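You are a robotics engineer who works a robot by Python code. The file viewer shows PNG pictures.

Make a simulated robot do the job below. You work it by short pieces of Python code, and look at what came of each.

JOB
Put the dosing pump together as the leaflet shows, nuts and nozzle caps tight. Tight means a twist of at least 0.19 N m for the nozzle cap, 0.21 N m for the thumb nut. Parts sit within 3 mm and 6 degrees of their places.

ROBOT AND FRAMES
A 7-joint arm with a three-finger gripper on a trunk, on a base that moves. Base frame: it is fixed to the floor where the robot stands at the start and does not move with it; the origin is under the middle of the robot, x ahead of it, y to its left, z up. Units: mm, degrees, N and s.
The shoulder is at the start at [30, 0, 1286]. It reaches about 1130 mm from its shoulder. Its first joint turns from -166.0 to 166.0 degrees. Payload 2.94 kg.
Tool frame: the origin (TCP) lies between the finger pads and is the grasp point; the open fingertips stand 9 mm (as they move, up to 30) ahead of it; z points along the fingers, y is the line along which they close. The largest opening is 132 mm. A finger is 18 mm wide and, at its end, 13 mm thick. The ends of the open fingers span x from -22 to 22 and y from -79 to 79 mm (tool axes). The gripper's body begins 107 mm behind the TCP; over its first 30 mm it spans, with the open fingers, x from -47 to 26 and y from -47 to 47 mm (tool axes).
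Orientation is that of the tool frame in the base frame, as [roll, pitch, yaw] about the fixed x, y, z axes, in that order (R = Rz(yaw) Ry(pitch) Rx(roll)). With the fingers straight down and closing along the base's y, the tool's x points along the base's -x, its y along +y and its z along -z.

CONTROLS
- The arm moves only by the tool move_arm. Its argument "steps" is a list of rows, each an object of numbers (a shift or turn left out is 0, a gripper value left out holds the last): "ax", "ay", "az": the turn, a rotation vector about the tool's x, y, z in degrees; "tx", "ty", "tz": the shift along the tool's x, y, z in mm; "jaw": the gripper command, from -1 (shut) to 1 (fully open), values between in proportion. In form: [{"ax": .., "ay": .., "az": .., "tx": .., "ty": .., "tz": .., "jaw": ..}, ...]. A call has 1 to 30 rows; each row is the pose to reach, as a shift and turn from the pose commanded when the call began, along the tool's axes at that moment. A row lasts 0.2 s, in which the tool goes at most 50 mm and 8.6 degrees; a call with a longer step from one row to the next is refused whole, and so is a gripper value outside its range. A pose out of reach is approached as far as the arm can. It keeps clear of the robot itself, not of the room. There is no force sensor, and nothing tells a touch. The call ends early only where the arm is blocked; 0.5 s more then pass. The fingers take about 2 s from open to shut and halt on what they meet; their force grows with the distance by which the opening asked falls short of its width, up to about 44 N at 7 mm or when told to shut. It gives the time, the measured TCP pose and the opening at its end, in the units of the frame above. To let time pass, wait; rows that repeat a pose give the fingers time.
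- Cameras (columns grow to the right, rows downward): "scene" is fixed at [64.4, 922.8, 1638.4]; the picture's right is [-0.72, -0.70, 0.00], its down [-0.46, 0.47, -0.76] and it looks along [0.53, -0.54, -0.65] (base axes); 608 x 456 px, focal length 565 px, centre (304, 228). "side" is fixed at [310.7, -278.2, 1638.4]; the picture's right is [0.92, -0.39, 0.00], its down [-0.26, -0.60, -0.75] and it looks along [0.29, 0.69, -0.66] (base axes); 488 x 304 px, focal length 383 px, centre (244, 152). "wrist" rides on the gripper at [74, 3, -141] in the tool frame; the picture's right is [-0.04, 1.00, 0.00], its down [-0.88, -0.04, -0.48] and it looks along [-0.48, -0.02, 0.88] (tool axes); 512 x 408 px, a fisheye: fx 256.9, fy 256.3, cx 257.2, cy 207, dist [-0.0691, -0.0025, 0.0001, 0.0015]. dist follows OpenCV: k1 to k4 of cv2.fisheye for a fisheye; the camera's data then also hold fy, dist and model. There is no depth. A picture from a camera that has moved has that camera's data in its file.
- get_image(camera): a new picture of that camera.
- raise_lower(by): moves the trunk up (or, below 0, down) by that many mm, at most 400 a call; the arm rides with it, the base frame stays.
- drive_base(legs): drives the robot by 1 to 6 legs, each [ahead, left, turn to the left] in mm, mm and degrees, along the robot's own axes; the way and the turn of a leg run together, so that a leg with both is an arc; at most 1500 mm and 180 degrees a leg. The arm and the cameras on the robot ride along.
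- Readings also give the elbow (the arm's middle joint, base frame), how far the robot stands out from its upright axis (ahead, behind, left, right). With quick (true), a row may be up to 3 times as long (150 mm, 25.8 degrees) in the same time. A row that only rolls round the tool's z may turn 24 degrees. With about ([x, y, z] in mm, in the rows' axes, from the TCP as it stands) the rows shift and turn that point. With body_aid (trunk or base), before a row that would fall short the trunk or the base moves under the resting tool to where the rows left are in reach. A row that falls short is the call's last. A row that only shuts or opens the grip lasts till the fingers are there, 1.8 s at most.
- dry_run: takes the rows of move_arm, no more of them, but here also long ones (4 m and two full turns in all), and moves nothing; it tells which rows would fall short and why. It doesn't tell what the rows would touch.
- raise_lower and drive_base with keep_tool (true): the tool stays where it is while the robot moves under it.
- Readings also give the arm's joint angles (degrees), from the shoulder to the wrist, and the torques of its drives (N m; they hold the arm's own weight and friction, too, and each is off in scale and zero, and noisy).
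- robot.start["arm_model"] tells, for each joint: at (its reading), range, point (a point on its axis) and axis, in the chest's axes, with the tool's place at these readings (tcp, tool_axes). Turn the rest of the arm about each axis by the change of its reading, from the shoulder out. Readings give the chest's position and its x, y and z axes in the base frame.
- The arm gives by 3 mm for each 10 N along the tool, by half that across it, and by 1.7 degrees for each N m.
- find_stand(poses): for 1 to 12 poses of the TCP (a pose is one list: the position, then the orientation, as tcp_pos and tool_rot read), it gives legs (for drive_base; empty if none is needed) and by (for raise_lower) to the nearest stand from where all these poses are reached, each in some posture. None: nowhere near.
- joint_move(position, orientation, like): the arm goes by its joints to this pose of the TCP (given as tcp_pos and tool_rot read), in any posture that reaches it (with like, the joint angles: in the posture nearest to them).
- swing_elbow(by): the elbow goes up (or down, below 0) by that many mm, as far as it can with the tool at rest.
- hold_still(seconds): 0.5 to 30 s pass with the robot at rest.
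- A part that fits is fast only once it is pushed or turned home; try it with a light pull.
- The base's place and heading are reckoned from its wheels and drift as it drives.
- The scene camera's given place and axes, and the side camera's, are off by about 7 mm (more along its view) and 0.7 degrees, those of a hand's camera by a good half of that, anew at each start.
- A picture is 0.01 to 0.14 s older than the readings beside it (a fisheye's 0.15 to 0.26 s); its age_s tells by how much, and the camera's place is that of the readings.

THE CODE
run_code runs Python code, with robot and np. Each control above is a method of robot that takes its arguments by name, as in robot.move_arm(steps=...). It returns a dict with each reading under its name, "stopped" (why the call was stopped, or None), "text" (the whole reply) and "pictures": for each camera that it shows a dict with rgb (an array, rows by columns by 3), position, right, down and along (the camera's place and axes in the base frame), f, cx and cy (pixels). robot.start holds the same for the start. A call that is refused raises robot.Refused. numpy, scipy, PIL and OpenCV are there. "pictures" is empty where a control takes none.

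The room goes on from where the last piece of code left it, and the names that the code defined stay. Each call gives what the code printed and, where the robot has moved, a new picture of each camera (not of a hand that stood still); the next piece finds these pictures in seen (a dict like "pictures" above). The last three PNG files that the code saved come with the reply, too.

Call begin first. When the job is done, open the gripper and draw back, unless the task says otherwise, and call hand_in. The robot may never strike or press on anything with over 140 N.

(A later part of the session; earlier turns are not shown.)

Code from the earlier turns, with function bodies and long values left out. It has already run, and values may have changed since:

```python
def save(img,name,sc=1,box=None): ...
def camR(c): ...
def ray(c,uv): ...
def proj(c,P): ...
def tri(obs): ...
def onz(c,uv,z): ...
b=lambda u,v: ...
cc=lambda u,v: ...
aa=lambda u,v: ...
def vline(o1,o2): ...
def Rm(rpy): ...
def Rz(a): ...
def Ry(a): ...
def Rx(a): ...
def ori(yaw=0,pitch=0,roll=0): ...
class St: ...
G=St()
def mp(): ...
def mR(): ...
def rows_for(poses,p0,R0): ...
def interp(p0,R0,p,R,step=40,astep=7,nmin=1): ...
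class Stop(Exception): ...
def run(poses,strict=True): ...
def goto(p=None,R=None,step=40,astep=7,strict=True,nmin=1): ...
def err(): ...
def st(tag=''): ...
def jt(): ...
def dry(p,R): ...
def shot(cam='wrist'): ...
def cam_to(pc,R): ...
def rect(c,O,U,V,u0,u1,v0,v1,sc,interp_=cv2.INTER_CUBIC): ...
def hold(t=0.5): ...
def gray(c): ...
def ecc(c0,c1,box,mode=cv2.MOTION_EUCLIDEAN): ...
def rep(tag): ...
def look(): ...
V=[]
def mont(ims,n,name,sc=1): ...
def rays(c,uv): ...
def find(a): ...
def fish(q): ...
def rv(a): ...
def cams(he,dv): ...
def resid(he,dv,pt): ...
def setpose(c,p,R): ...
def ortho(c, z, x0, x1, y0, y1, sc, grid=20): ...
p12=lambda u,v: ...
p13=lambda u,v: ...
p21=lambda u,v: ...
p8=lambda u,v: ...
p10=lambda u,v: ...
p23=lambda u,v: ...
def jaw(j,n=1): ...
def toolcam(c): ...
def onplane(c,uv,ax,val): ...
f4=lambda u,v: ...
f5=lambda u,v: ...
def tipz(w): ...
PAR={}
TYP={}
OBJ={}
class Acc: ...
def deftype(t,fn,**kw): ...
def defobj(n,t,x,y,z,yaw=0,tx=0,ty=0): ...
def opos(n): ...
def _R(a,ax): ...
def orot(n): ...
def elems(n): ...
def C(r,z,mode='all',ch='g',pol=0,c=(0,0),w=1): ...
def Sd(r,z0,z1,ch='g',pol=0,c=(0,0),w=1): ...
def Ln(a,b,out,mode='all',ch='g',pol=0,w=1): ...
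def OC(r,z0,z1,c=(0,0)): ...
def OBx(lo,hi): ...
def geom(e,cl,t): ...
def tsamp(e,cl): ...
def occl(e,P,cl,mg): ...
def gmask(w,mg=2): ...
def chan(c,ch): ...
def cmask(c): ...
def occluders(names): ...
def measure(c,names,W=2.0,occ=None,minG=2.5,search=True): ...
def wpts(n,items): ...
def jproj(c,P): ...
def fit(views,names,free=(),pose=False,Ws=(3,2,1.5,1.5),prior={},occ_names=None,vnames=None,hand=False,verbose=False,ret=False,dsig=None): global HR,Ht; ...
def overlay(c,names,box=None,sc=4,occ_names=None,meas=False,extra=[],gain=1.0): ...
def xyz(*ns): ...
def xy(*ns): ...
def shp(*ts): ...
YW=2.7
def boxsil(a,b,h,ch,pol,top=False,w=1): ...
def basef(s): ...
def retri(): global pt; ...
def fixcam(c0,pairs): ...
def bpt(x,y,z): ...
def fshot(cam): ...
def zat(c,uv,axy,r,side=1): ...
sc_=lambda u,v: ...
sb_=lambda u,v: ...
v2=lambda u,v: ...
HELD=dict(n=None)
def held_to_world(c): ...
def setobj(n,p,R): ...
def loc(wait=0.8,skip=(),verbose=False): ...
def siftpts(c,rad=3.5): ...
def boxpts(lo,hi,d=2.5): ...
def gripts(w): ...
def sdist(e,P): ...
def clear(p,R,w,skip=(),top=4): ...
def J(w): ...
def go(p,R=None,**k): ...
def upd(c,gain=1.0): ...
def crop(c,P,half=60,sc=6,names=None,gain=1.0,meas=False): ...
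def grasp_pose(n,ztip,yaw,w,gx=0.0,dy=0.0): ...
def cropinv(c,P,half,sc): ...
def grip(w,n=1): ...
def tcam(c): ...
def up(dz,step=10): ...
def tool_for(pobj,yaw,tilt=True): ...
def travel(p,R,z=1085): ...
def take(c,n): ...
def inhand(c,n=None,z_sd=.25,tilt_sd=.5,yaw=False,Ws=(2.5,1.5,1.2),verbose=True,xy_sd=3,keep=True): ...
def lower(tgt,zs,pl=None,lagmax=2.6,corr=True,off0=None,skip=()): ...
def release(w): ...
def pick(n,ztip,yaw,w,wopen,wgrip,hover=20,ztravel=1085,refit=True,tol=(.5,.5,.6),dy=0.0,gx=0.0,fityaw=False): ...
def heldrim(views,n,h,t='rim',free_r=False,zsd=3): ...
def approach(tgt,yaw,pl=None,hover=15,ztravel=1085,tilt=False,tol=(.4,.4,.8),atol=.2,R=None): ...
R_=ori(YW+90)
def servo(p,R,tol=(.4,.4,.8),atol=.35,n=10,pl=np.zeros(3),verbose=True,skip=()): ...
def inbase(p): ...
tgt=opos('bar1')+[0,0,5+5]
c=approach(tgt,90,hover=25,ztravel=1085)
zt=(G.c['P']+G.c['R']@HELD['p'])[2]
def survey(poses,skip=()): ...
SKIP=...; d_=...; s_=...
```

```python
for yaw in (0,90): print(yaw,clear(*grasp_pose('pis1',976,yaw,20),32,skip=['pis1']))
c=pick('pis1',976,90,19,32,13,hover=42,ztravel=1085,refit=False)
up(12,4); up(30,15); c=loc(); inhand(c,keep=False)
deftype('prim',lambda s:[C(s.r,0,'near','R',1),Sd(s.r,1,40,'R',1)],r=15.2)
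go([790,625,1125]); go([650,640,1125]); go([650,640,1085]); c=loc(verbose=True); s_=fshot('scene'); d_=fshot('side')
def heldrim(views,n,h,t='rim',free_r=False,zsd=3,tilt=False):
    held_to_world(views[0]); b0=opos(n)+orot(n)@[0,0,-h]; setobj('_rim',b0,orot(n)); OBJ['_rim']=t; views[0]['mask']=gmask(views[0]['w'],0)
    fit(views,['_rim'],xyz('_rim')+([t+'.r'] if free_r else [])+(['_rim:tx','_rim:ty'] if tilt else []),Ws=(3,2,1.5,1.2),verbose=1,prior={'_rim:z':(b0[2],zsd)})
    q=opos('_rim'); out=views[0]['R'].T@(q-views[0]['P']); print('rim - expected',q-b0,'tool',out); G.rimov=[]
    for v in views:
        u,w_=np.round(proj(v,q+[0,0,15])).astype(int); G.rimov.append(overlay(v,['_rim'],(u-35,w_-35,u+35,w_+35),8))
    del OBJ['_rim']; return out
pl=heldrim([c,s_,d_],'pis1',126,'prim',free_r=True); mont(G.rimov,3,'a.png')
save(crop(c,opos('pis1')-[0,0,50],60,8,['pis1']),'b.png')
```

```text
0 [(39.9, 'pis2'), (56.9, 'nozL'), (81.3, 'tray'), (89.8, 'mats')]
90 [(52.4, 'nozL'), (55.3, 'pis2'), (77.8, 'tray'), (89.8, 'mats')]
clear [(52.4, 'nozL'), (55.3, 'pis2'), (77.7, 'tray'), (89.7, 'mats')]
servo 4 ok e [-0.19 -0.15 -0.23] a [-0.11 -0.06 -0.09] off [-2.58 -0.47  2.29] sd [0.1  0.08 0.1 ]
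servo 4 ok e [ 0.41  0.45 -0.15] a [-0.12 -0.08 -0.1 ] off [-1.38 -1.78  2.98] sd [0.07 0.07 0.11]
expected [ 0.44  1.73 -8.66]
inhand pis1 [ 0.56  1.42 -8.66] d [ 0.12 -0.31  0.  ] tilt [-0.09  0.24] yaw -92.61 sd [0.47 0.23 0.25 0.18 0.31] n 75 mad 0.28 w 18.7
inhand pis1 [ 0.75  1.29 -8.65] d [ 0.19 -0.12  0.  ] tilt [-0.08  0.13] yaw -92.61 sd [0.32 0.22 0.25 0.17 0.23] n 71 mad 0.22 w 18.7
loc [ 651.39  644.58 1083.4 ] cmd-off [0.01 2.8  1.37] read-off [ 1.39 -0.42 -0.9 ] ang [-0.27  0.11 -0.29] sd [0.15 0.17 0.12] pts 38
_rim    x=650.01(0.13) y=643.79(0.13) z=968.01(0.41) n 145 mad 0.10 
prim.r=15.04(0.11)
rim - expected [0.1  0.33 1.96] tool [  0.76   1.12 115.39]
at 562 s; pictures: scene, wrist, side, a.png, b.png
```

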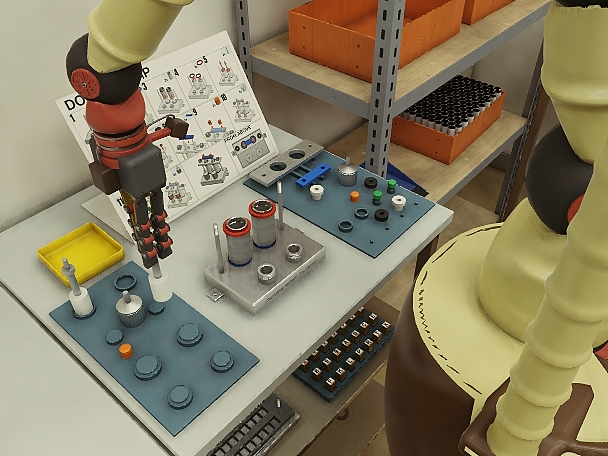

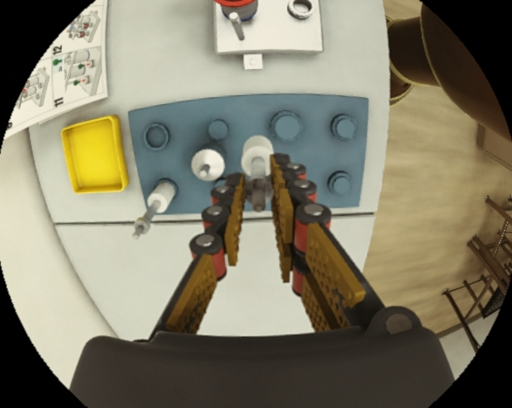

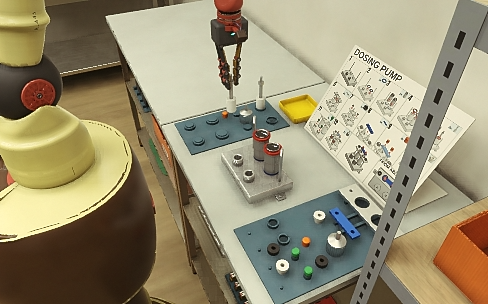

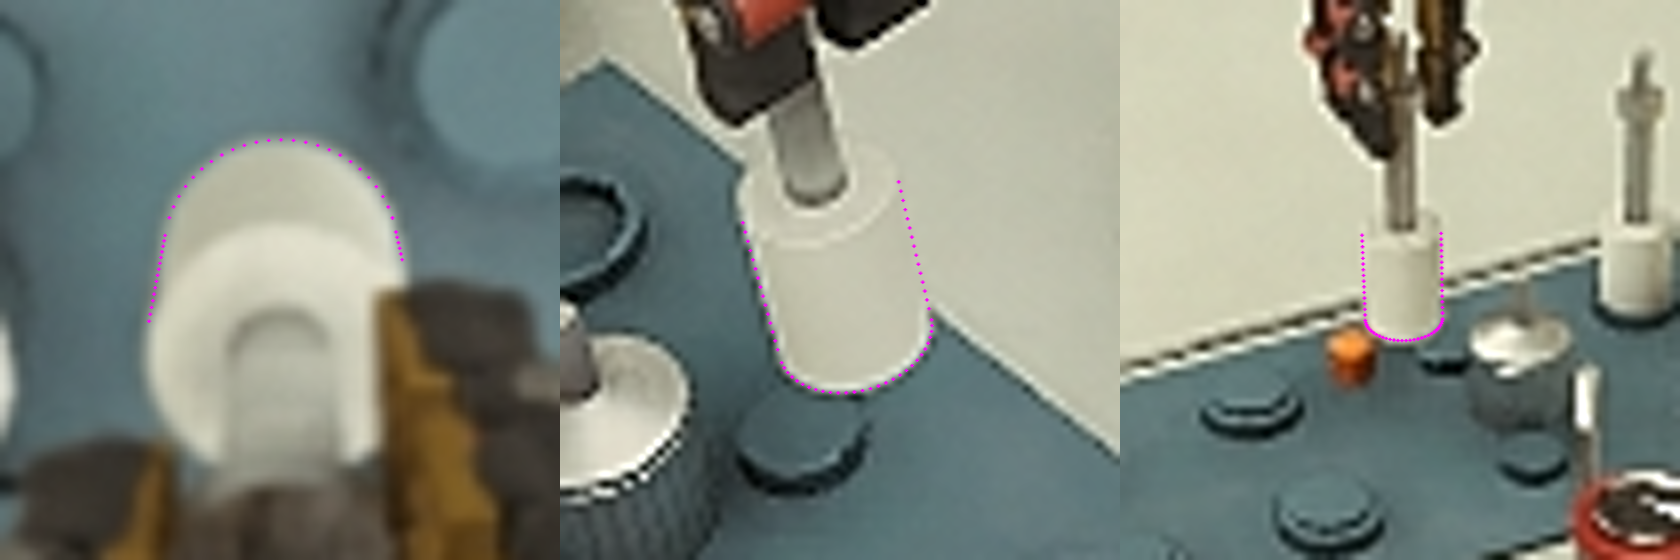

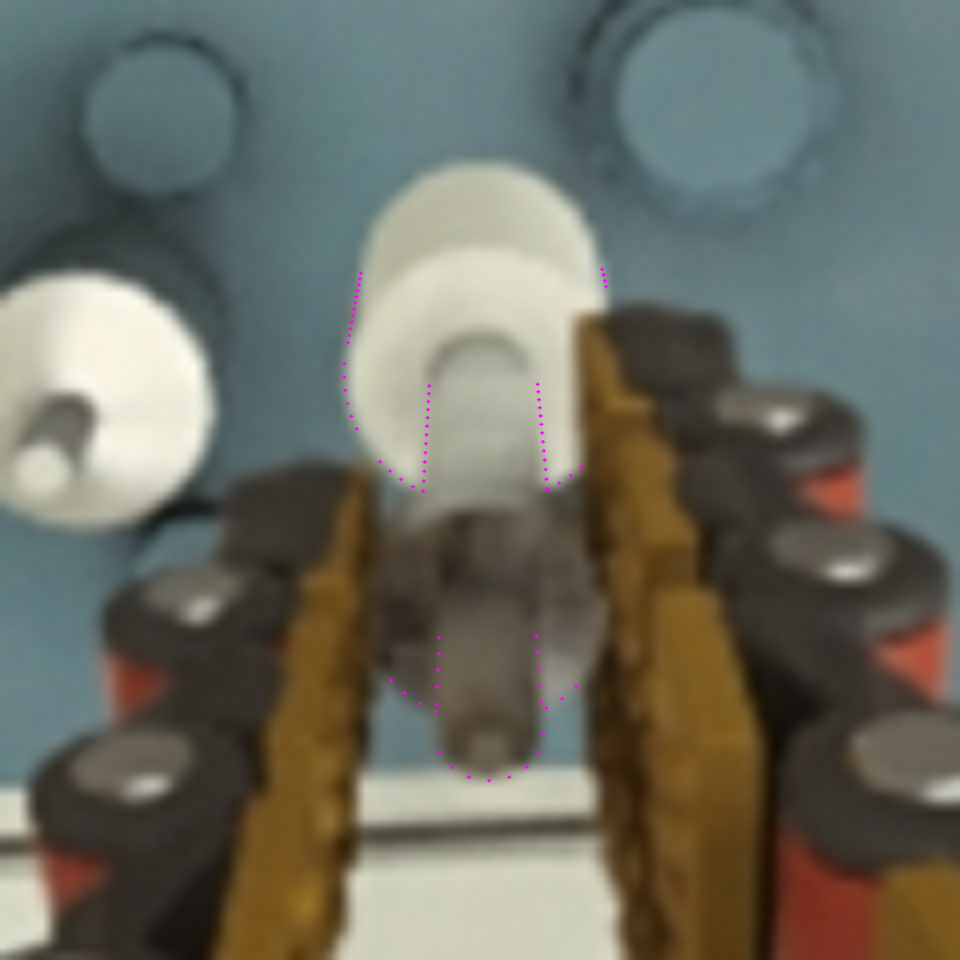

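```python
b_=opos('bar2'); tgt=np.array([b_[0],b_[1],1001.5]); c=approach(tgt,90,pl,hover=12,ztravel=1165)
a_=crop(G.c,b_,50,7,['bar2'])
ok=lower(tgt,[998.5,996,993,988],pl=pl,lagmax=2.5)
s_=fshot('scene'); save(np.hstack([a_,crop(s_,b_,35,10,['bar2'])]),'a.png')
```

```text
clear [(68.9, 'base'), (92.4, 'bar2'), (95.1, 'bar1'), (99.0, 'red1')]
servo 3 ok e [-0.69 -0.39 -0.67] a [-0.07 -0.03 -0.04] off [-2.01 -1.05  3.62] sd [0.13 0.11 0.11]
servo 2 ok e [0.25 0.09 0.45] a [-0.05 -0.02 -0.03] off [-1.33 -1.86  3.11] sd [0.12 0.12 0.1 ]
z 998.5 -> 999.01 lag 0.51 exy [-0.34  0.9 ] offxy [-1.77 -1.03] ang [-0.18  0.1   0.08] tau [-29.71, -20.77, -11.56] w 18.7
z 996.0 -> 996.29 lag 0.29 exy [ 0.18 -0.17] offxy [-1.46 -1.47] ang [-0.18  0.11  0.08] tau [-29.86, -20.98, -11.67] w 18.7
z 993.0 -> 993.10 lag 0.10 exy [-0.24 -0.74] offxy [-1.81 -2.18] ang [-0.17  0.09  0.08] tau [-29.57, -21.07, -11.36] w 18.7
z 988.0 -> 987.89 lag -0.11 exy [-0.89  1.05] offxy [-2.61 -0.9 ] ang [-0.18  0.1   0.08] tau [-28.92, -20.93, -11.29] w 18.7
at 580 s; pictures: scene, wrist, side, a.png
```

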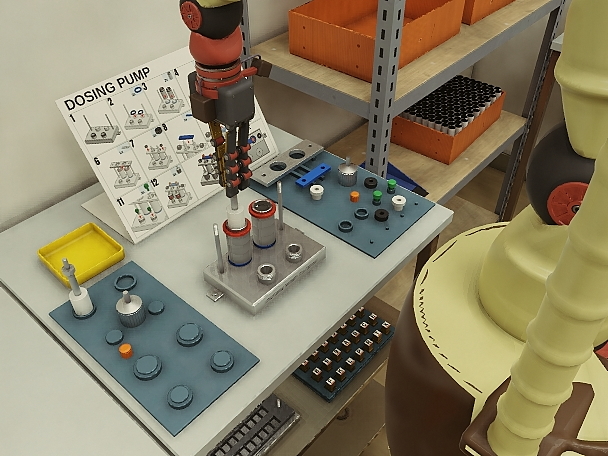

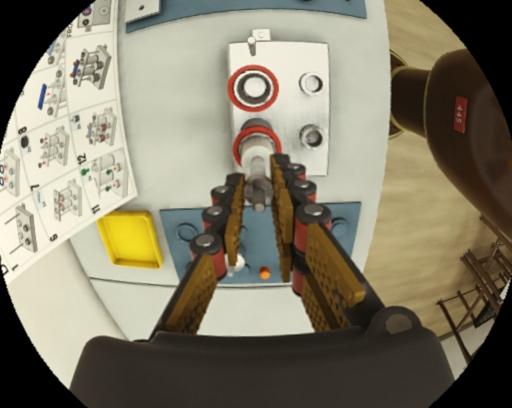

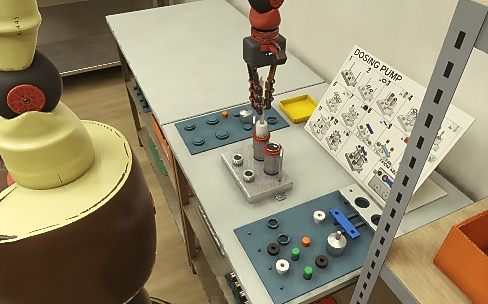

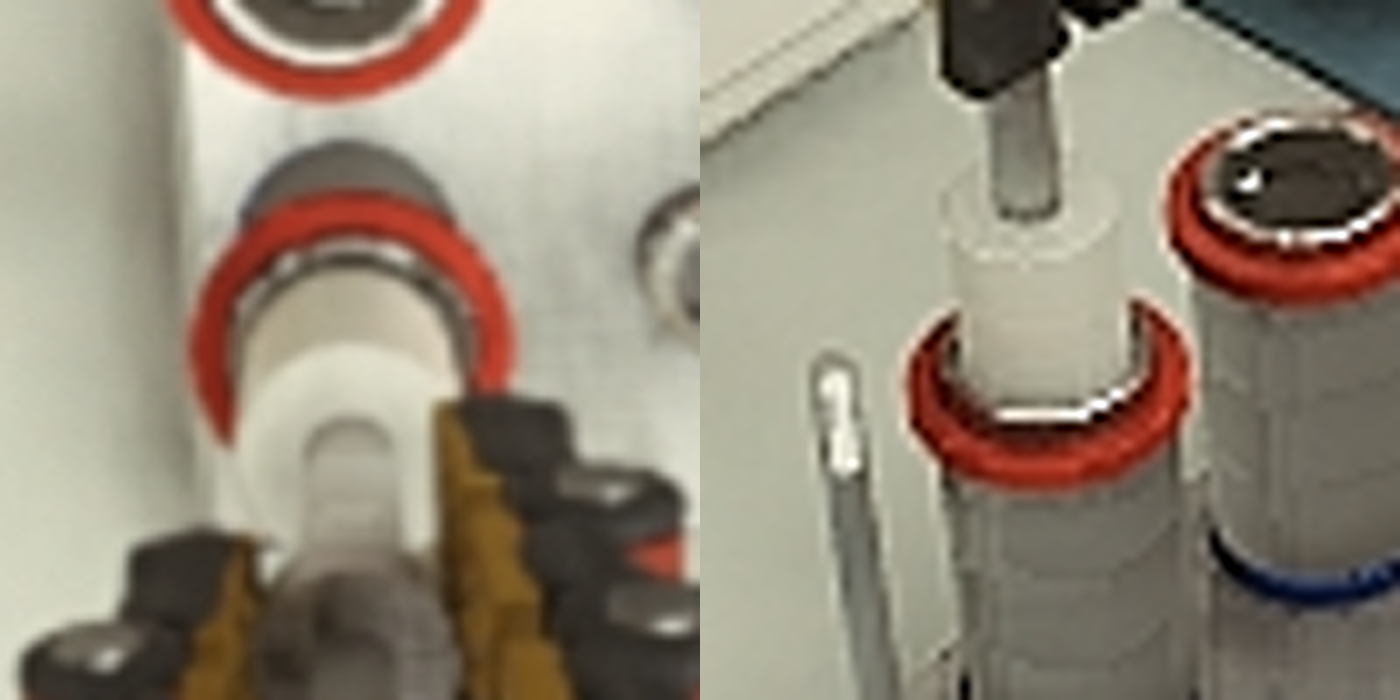

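```python
tgt=(tgt+bpt(0,32,0))/2
ok=lower(tgt,[982,974,965,955,945,936,930,927,925,923.5,922],pl=pl,lagmax=2.5,off0=G.off0,skip=['bar2'])
inhand(G.c,keep=False)
s_=fshot('scene'); save(np.hstack([crop(G.c,b_,50,7,['bar2']),crop(s_,b_,35,10,['bar2'])]),'a.png')
```

```text
z 982.0 -> 981.35 lag -0.65 exy [-0.65 -0.14] offxy [-2.92 -1.24] ang [-0.19  0.1   0.07] tau [-30.1, -21.11, -11.14] w 18.7
z 974.0 -> 973.63 lag -0.37 exy [ 0.32 -0.36] offxy [-2.25 -1.44] ang [-0.2   0.18  0.07] tau [-30.67, -21.45, -11.37] w 18.7
z 965.0 -> 964.50 lag -0.50 exy [ 0.3  -0.14] offxy [-2.12 -1.47] ang [-0.2   0.14  0.05] tau [-30.59, -20.81, -10.75] w 18.7
z 955.0 -> 954.38 lag -0.62 exy [ 0.82 -0.01] offxy [-1.2  -1.21] ang [-0.26  0.23  0.07] tau [-30.77, -21.48, -11.23] w 18.7
z 945.0 -> 944.74 lag -0.26 exy [-0.27 -0.39] offxy [-1.95 -1.75] ang [-0.19  0.12  0.05] tau [-30.89, -21.11, -10.07] w 18.7
z 936.0 -> 935.69 lag -0.31 exy [-0.38 -0.86] offxy [-2.32 -2.55] ang [-0.16  0.08  0.06] tau [-31.02, -21.05, -10.35] w 18.7
z 930.0 -> 929.73 lag -0.27 exy [ 0.51 -0.25] offxy [-1.49 -2.41] ang [-0.22  0.19  0.07] tau [-31.18, -21.48, -10.88] w 18.7
z 927.0 -> 927.31 lag 0.31 exy [0.38 0.29] offxy [-1.31 -1.95] ang [-0.27  0.16  0.05] tau [-29.5, -19.58, -9.58] w 18.7
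z 925.0 -> 927.14 lag 2.15 exy [0.5  0.01] offxy [-1.29 -2.17] ang [-0.19 -0.02  0.06] tau [-27.59, -17.87, -9.03] w 18.7
z 923.5 -> 926.58 lag 3.08 exy [ 0.55 -0.05] offxy [-1.   -2.25] ang [-0.18 -0.08 -0.  ] tau [-25.69, -16.15, -7.43] w 18.7
contact
inhand pis1 [ 0.09  1.3  -8.67] d [-0.48 -0.12 -0.01] tilt [-0.07  0.14] yaw -92.61 sd [0.42 0.2  0.25 0.28 0.48] n 48 mad 0.26 w 18.7
at 598 s; pictures: scene, wrist, side, a.png
```

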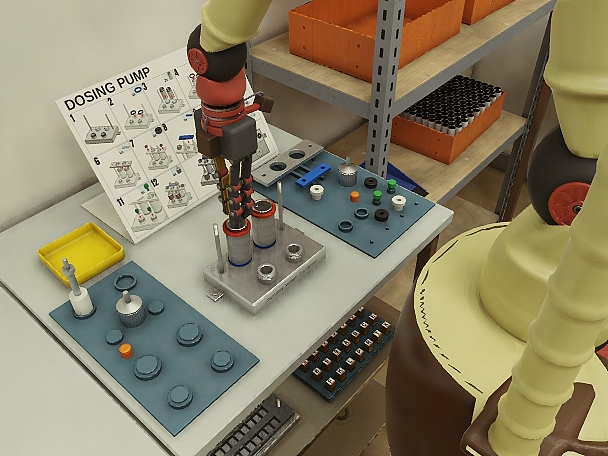

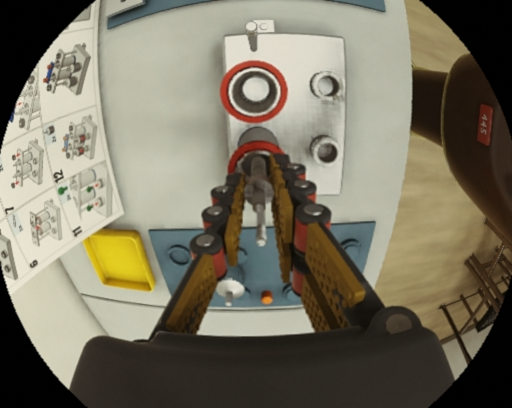

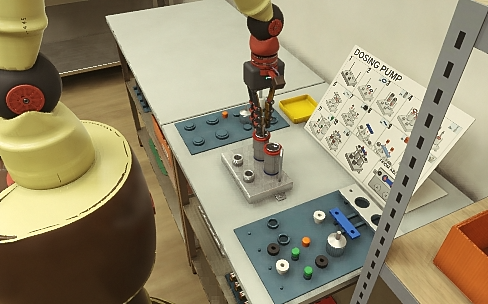

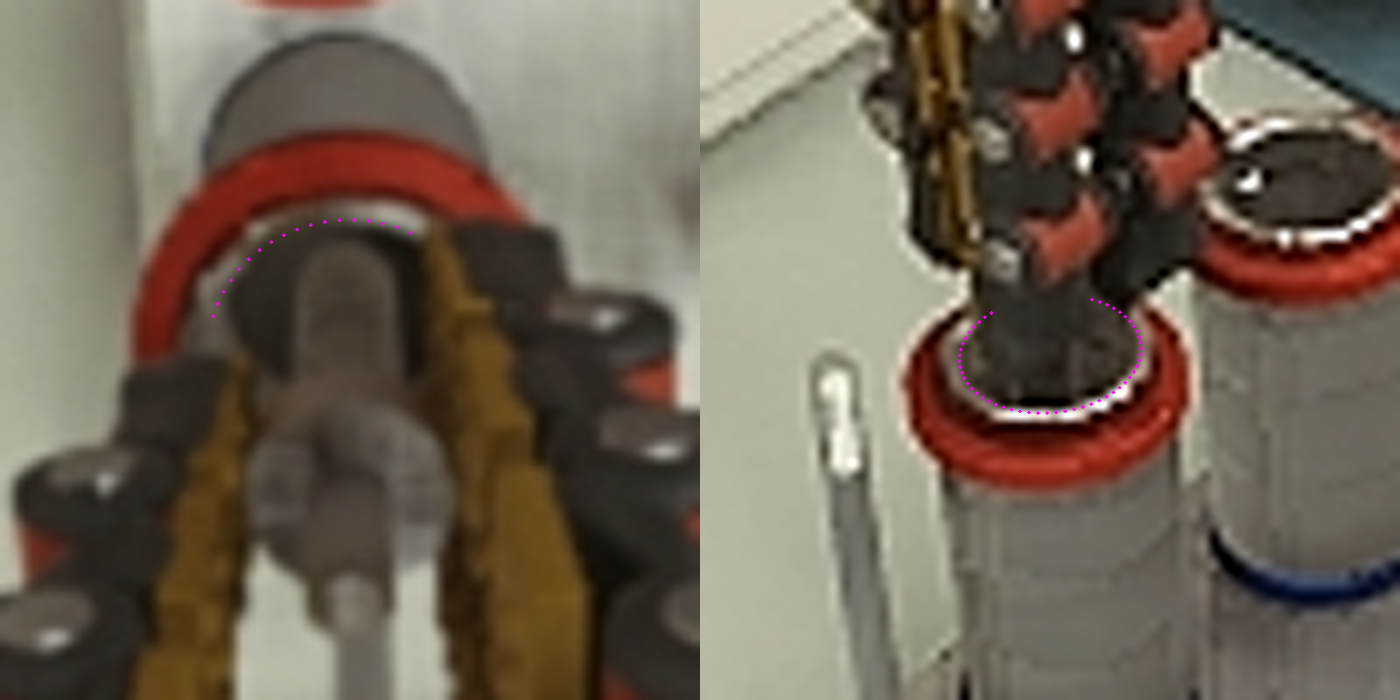

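```python
up(3.2); t_=bpt(0,32,0); t_[2]=927.6
c=servo(t_,R_,tol=(.25,.25,.6),atol=.35,n=10,pl=pl,skip=['bar2'])
release(30); up(20,8); up(30,15); SKIP|={'pis1'}; c=loc(skip=['bar2']); s_=fshot('scene')
save(np.hstack([crop(c,opos('pis1')-[0,0,20],50,7,['pis1','bar2']),crop(s_,opos('pis1')-[0,0,20],35,10,['pis1'])]),'a.png')
c=pick('pis2',976,90,19,32,13,hover=42,ztravel=1110,refit=False)
up(12,4); up(30,15); c=loc(); inhand(c,keep=False)
go([788,726,1125]); go([640,660,1125]); go([640,660,1085]); c=loc(verbose=True); s_=fshot('scene'); d_=fshot('side')
pl=heldrim([c,s_,d_],'pis2',124,'prim'); mont(G.rimov,3,'b.png')
```

```text
servo 4 ok e [ 0.17 -0.13  0.32] a [-0.07  0.13 -0.06] off [-1.91 -1.7   2.57] sd [0.07 0.08 0.09]
clear [(55.0, 'nozL'), (77.6, 'tray'), (89.7, 'mats'), (95.8, 'disc2')]
servo 3 ok e [-0.38  0.28  0.55] a [ 0.   -0.11 -0.09] off [-2.08 -1.44  1.89] sd [0.11 0.16 0.16]
servo 2 ok e [ 0.2  -0.07  0.17] a [-0.   -0.13 -0.1 ] off [-0.78 -2.01  2.21] sd [0.08 0.13 0.14]
expected [ 0.92  0.95 -7.56]
inhand pis2 [ 0.23  1.39 -7.57] d [-0.69  0.44 -0.01] tilt [-0.29  0.07] yaw -92.61 sd [0.35 0.2  0.25 0.17 0.25] n 79 mad 0.34 w 18.8
inhand pis2 [ 0.4   1.44 -7.57] d [0.17 0.04 0.  ] tilt [-0.35  0.16] yaw -92.61 sd [0.33 0.22 0.25 0.17 0.27] n 76 mad 0.29 w 18.8
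loc [ 639.67  659.85 1084.3 ] cmd-off [-1.11 -2.16  1.52] read-off [ 2.17 -0.05 -0.9 ] ang [-0.18  0.22 -0.13] sd [0.18 0.21 0.13] pts 24
_rim    x=639.01(0.11) y=659.22(0.11) z=968.73(0.33) n 150 mad 0.10 
rim - expected [ 0.22 -0.21  0.86] tool [  0.61   0.56 115.57]
at 630 s; pictures: scene, wrist, side, a.png, b.png
```

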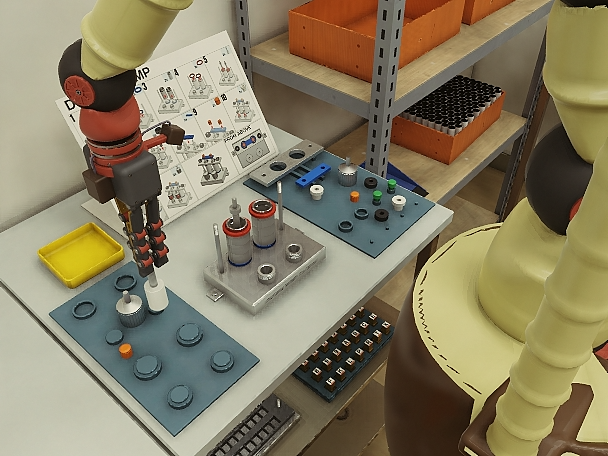

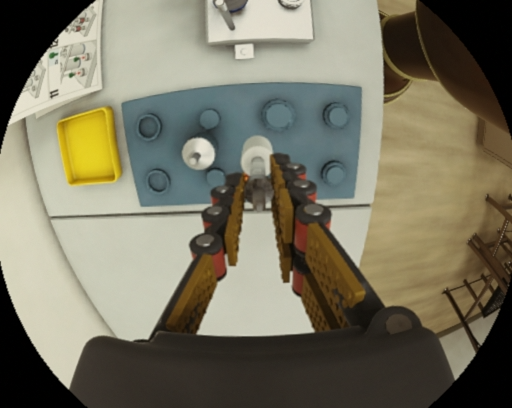

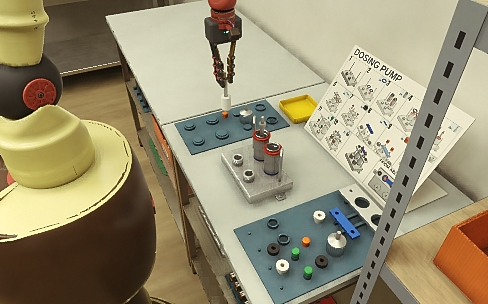

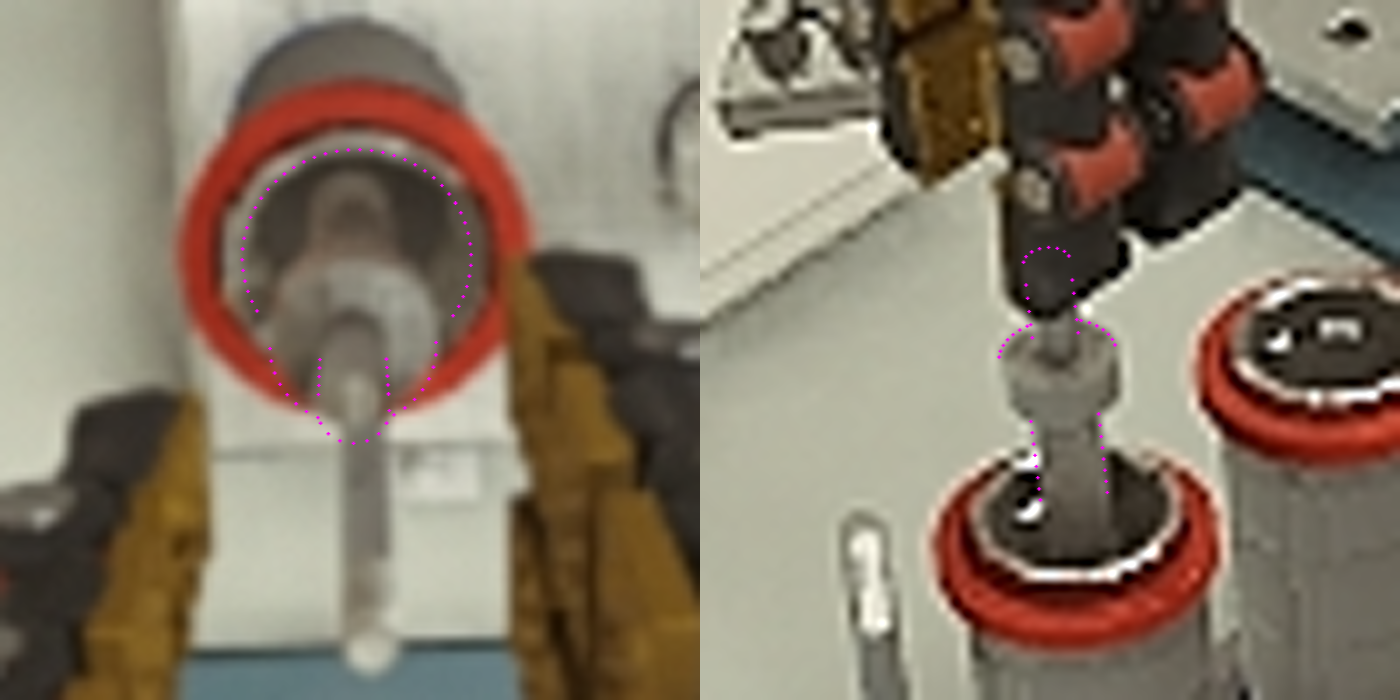

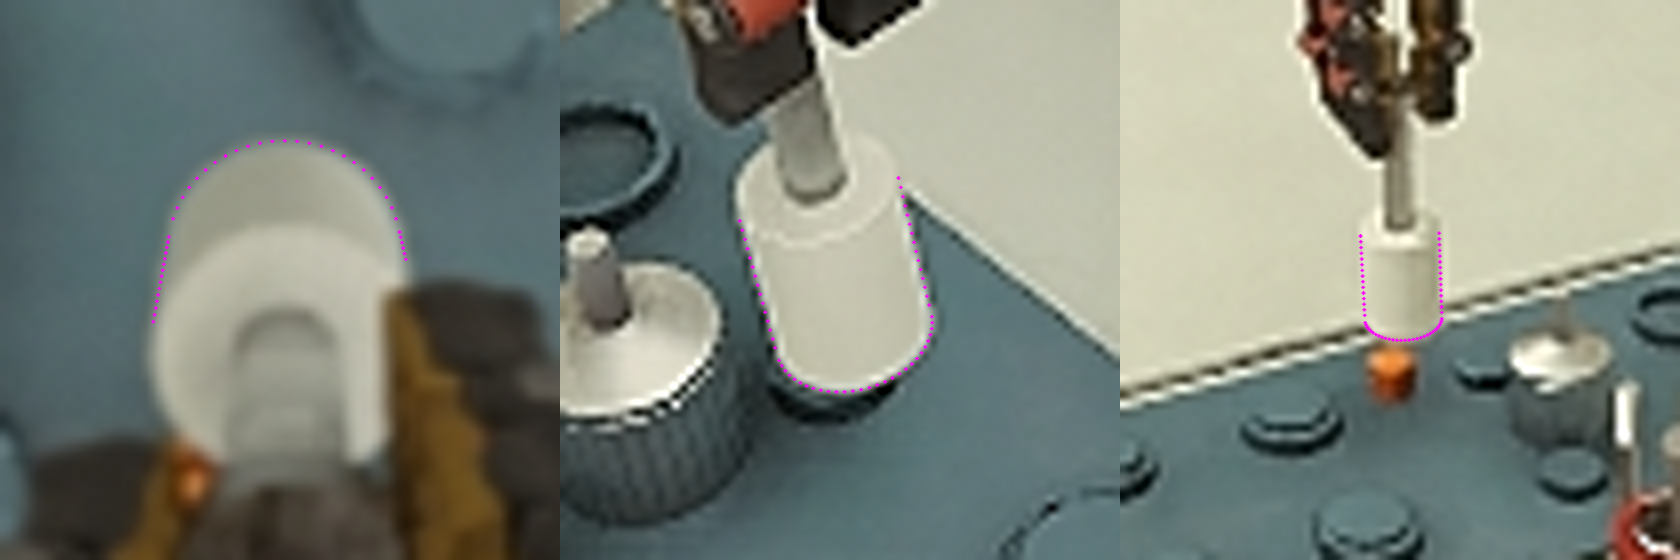

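```python
PAR['piston.h']=124; HELD['p0'][2]=HELD['p'][2]=-8.5
pl=heldrim([c],'pis2',124,'prim',zsd=.1)
b_=opos('bar1'); tgt=np.array([b_[0],b_[1],1001.5]); c=approach(tgt,90,pl,hover=12,ztravel=1195)
a_=crop(G.c,b_,50,7,['bar1'])
ok=lower(tgt,[998.5,996,993,988],pl=pl,lagmax=2.5)
if ok: ok=lower(tgt,[982,974,965,955,945,936,930,927.5,925.5],pl=pl,lagmax=2.5,off0=G.off0,skip=['bar1'])
s_=fshot('scene'); save(np.hstack([a_,crop(s_,b_,35,10,['bar1'])]),'a.png')
```

```text
_rim    x=639.03(0.12) y=659.26(0.15) z=968.81(0.10) n 46 mad 0.09 
rim - expected [ 0.24 -0.18 -0.  ] tool [  0.58   0.54 115.5 ]
clear [(53.3, 'pis1'), (69.3, 'base'), (91.9, 'bar1'), (95.4, 'bar2')]
servo 1 ok e [ 0.7  -0.33  1.38] a [ 0.    0.06 -0.03] off [ 0.03 -2.35  3.6 ] sd [0.16 0.13 0.11]
servo 4 ok e [-0.31  0.01 -0.65] a [ 0.02  0.01 -0.01] off [-2.61 -1.23  2.6 ] sd [0.16 0.14 0.1 ]
z 998.5 -> 998.79 lag 0.29 exy [-0.36 -0.22] offxy [-2.93 -1.44] ang [-0.17  0.07 -0.17] tau [-29.79, -21.18, -11.36] w 18.8
z 996.0 -> 996.50 lag 0.50 exy [0.27 0.09] offxy [-2.38 -1.25] ang [-0.19  0.15 -0.17] tau [-29.41, -21.41, -12.14] w 18.8
z 993.0 -> 993.76 lag 0.76 exy [-1.06 -0.29] offxy [-3.77 -1.68] ang [-0.17  0.03 -0.18] tau [-29.44, -20.37, -11.08] w 18.8
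z 988.0 -> 988.59 lag 0.59 exy [ 0.34 -0.9 ] offxy [-2.98 -2.53] ang [-0.15  0.1  -0.16] tau [-29.82, -21.15, -11.14] w 18.8
z 982.0 -> 981.64 lag -0.36 exy [-0.36  0.56] offxy [-3.48 -1.59] ang [-0.2   0.07 -0.16] tau [-29.33, -20.9, -11.02] w 18.8
z 974.0 -> 973.97 lag -0.03 exy [0.3  0.53] offxy [-3.06 -1.32] ang [-0.16  0.08 -0.17] tau [-30.3, -21.2, -10.86] w 18.8
z 965.0 -> 965.31 lag 0.31 exy [ 0.83 -0.3 ] offxy [-2.18 -1.76] ang [-0.17  0.15 -0.19] tau [-29.8, -21.6, -11.13] w 18.8
z 955.0 -> 954.84 lag -0.16 exy [-0.43 -0.62] offxy [-3.04 -2.38] ang [-0.12  0.06 -0.16] tau [-30.31, -21.24, -10.58] w 18.8
z 945.0 -> 944.97 lag -0.03 exy [ 0.07 -0.09] offxy [-2.75 -2.18] ang [-0.17  0.11 -0.18] tau [-30.49, -21.3, -10.34] w 18.8
z 936.0 -> 935.73 lag -0.27 exy [-0.44  0.75] offxy [-3.33 -1.27] ang [-0.21  0.07 -0.18] tau [-30.53, -20.87, -9.87] w 18.8
z 930.0 -> 930.85 lag 0.85 exy [0.56 0.24] offxy [-2.52 -1.42] ang [-0.13  0.13 -0.17] tau [-30.79, -20.83, -9.99] w 18.8
z 927.5 -> 928.30 lag 0.79 exy [0.73 0.31] offxy [-1.91 -1.19] ang [-0.13  0.15 -0.17] tau [-31.48, -20.91, -10.18] w 18.8
z 925.5 -> 927.73 lag 2.23 exy [ 0.72 -0.15] offxy [-1.5  -1.42] ang [-0.13  0.1  -0.18] tau [-28.91, -19.68, -9.46] w 18.8
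at 662 s; pictures: scene, wrist, side, a.png
```

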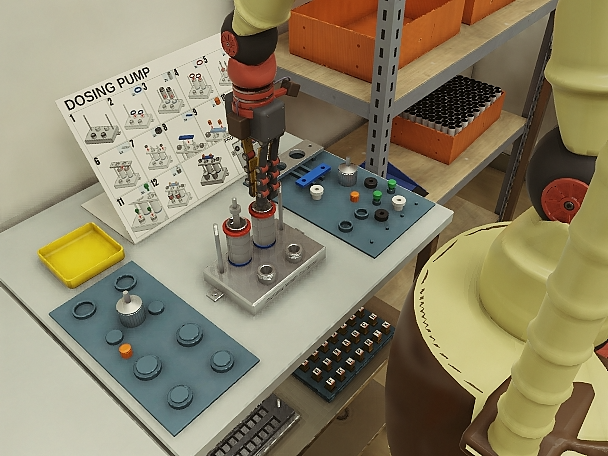

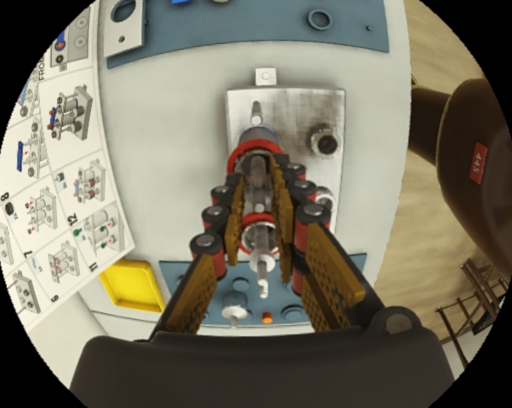

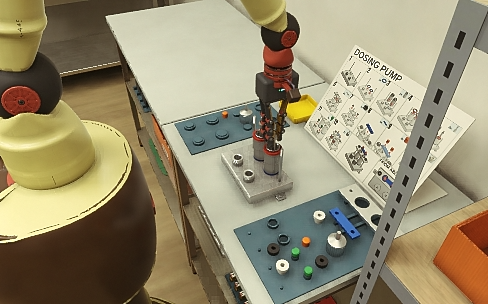

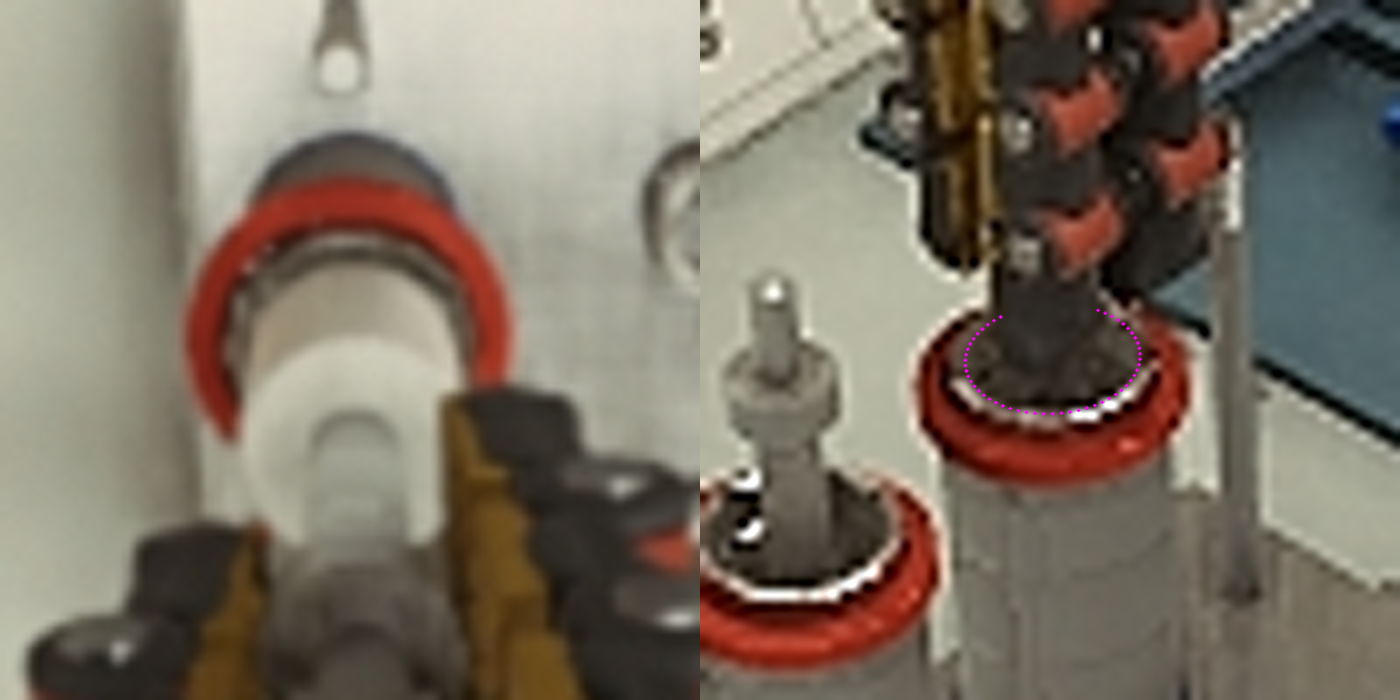

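```python
up(2.4); t_=bpt(0,-32,0); t_[2]=928.1
c=servo(t_,R_,tol=(.25,.25,.6),atol=.35,n=10,pl=pl,skip=['bar1'])
release(30); up(20,8); up(50,15); SKIP|={'pis2'}
go([675,435,1115]); jaw(J(100))
B4=survey([((675,480,1105),90),((675,430,1105),90),((700,435,1105),45),((735,435,1105),0),((700,435,1105),-45),((675,420,1105),-90),((670,435,1105),0)],skip=['bar1','bar2'])
s_=fshot('scene'); d_=fshot('side')
TYP['piston']=lambda s:[C(s.rc,-s.zc,'far','g',0),Sd(s.rc,-s.zc-8,-s.zc-1,'g',0),Sd(s.rt,-s.zc+3,-2,'g',0),C(s.rt,-.7,'far','g',0,w=.5),OC(s.r,-s.h,-s.zh),OC(s.rr,-s.zh,-s.zc),OC(s.rc,-s.zc-9,-s.zc),OC(s.rt,-s.zc,-.7)]
for n in('pis1','pis2'): setobj(n,opos(n),np.eye(3))
nn=['bar1','bar2','pis1','pis2']
fit(B4+[s_,d_],nn,xyz(*nn)+['piston.rc','piston.rt','piston.zc'],occ_names=list(OBJ),verbose=2,Ws=(2,1.5,1.2)); print([inbase(opos(n)) for n in nn])
mont([crop(v,bpt(0,0,110),65,4,nn) for v in B4[:1]+B4[2:5]+B4[6:]]+[crop(s_,bpt(0,0,100),26,10,nn)],3,'a.png')
```

```text
servo 3 ok e [-0.25 -0.04 -0.44] a [-0.02  0.02 -0.01] off [-2.27 -2.53  3.25] sd [0.11 0.1  0.08]
bar1    x=674.98(0.05) y=403.89(0.06) z=997.03(0.24) n 419 mad 0.23 [0:419 -0.06 0.23]
bar2    x=671.50(0.06) y=467.42(0.06) z=996.82(0.23) n 391 mad 0.26 [0:391 +0.03 0.26]
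pis1    x=672.11(0.06) y=467.01(0.07) z=1051.36(0.57) n 344 mad 0.31 [0:148 +0.02 0.30] [1:35 +0.15 0.24] [2:101 -0.05 0.30] [3:60 +0.05 0.47]
pis2    x=674.37(0.06) y=403.98(0.07) z=1051.34(0.60) n 360 mad 0.33 [0:156 +0.01 0.29] [1:32 +0.10 0.22] [2:103 +0.04 0.38] [3:69 -0.17 0.47]
piston.rc=10.06(0.05) piston.rt=4.00(0.06) piston.zc=20.17(0.62)
[array([  0.25, -31.8 ,  86.02]), array([-0.3 , 31.83, 85.81]), array([  0.29,  31.39, 140.35]), array([ -0.35, -31.68, 140.33])]
at 690 s; pictures: scene, wrist, side, a.png
```

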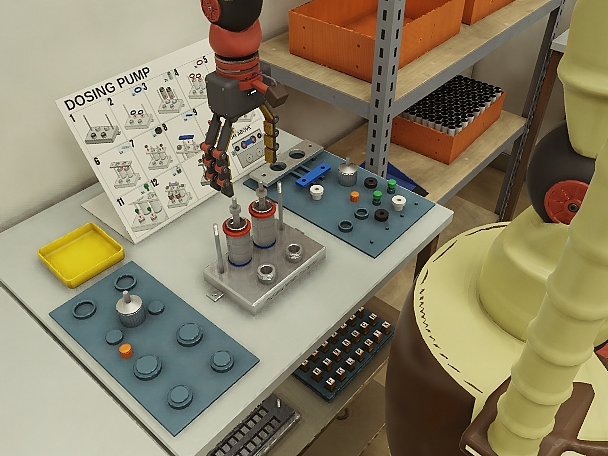

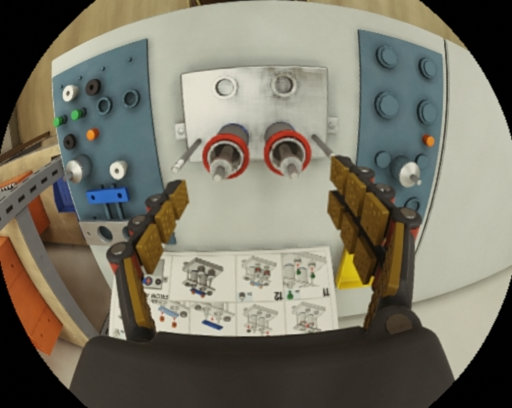

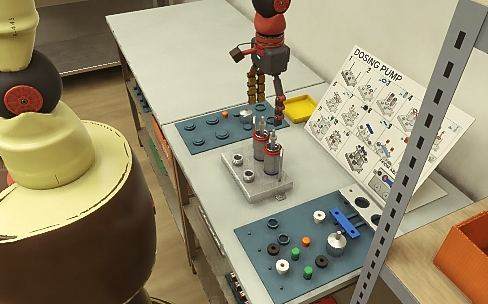

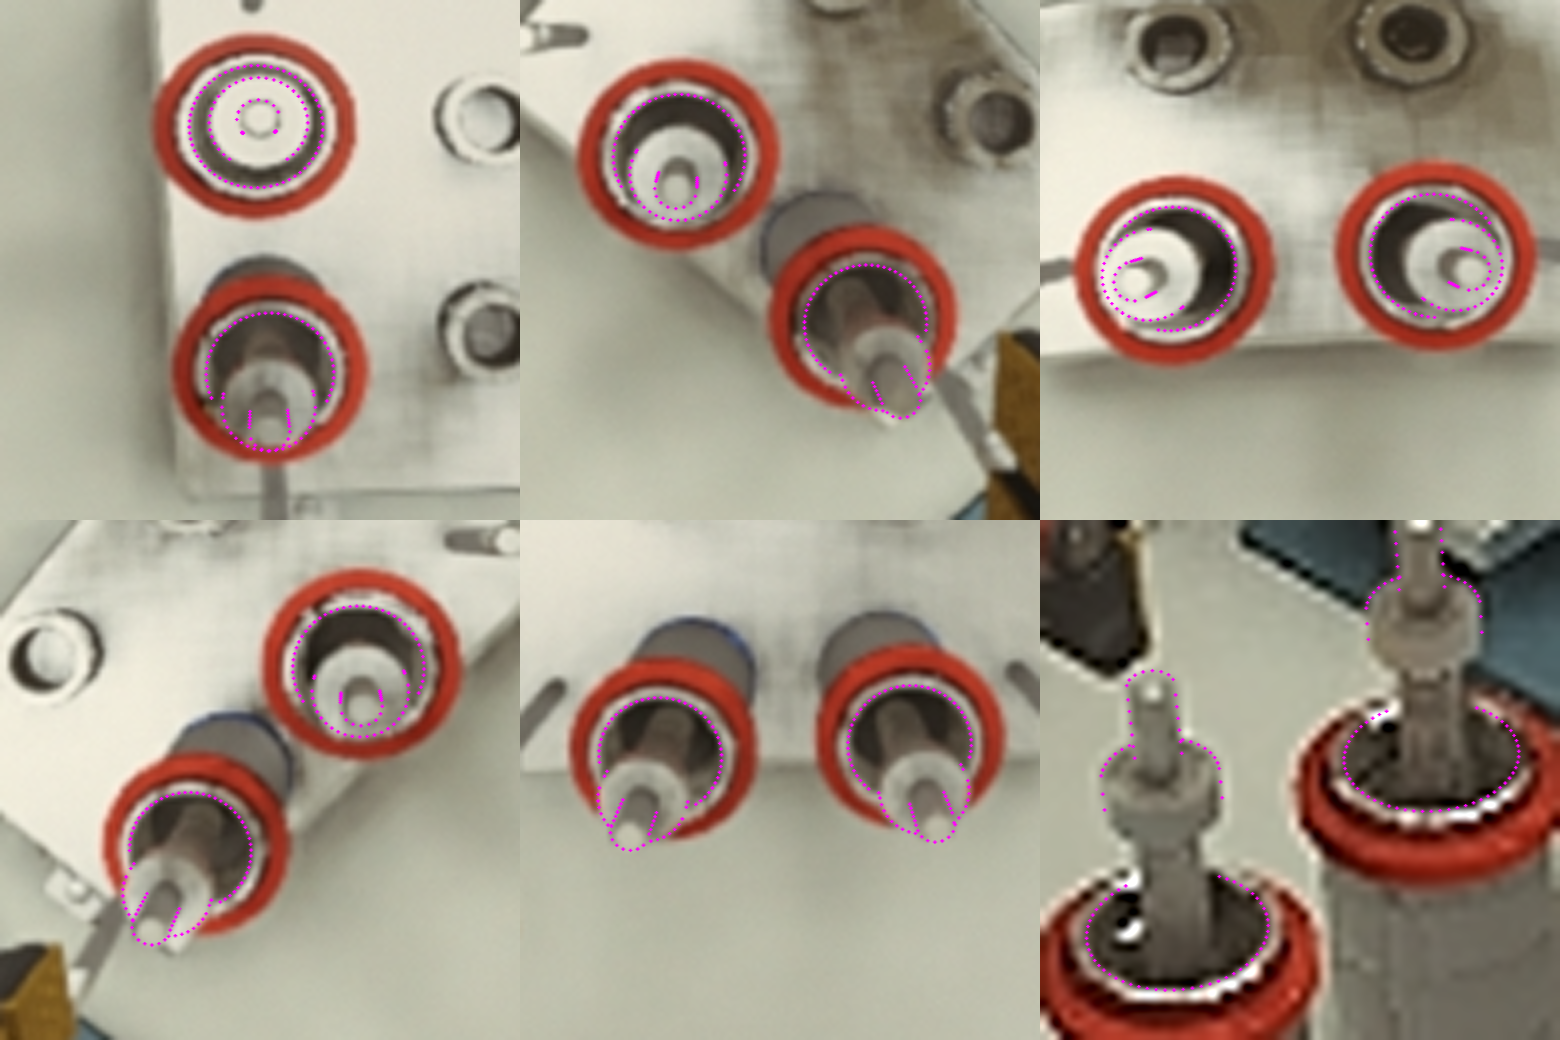

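```python
go([760,300,1110],ori(YW+45)); jaw(J(70)); go([835,177,1040],ori(YW+90)); PV=[loc()]
go([838,177,965],ori(YW+90)); PV.append(loc(verbose=True)); jt()
print(clear(*grasp_pose('plate',898,90,56),66,skip=['plate']))
save(PV[1]['rgb'],'a.png',6,(150,70,380,290))
save(ortho(V[19],895,720,900,60,290,6),'b.png')
```

```text
loc [837.84 176.21 963.48] cmd-off [-2.43 -3.32  1.72] read-off [0.74 0.41 0.28] ang [-0.17 -0.08 -0.16] sd [0.05 0.06 0.08] pts 20
q [18.2, 43.1, 27.8, 65.1, 0.3, 43.7, -111.0] tau [1.37, -45.14, -24.37, -12.08, 0.08, 0.03, -0.25] trunk [-371.0, 169.0]
[(12.9, 'leaflet'), (13.4, 'mats'), (19.6, 'yoke'), (34.5, 'shelf')]
at 699 s; pictures: scene, wrist, side, a.png, b.png
```

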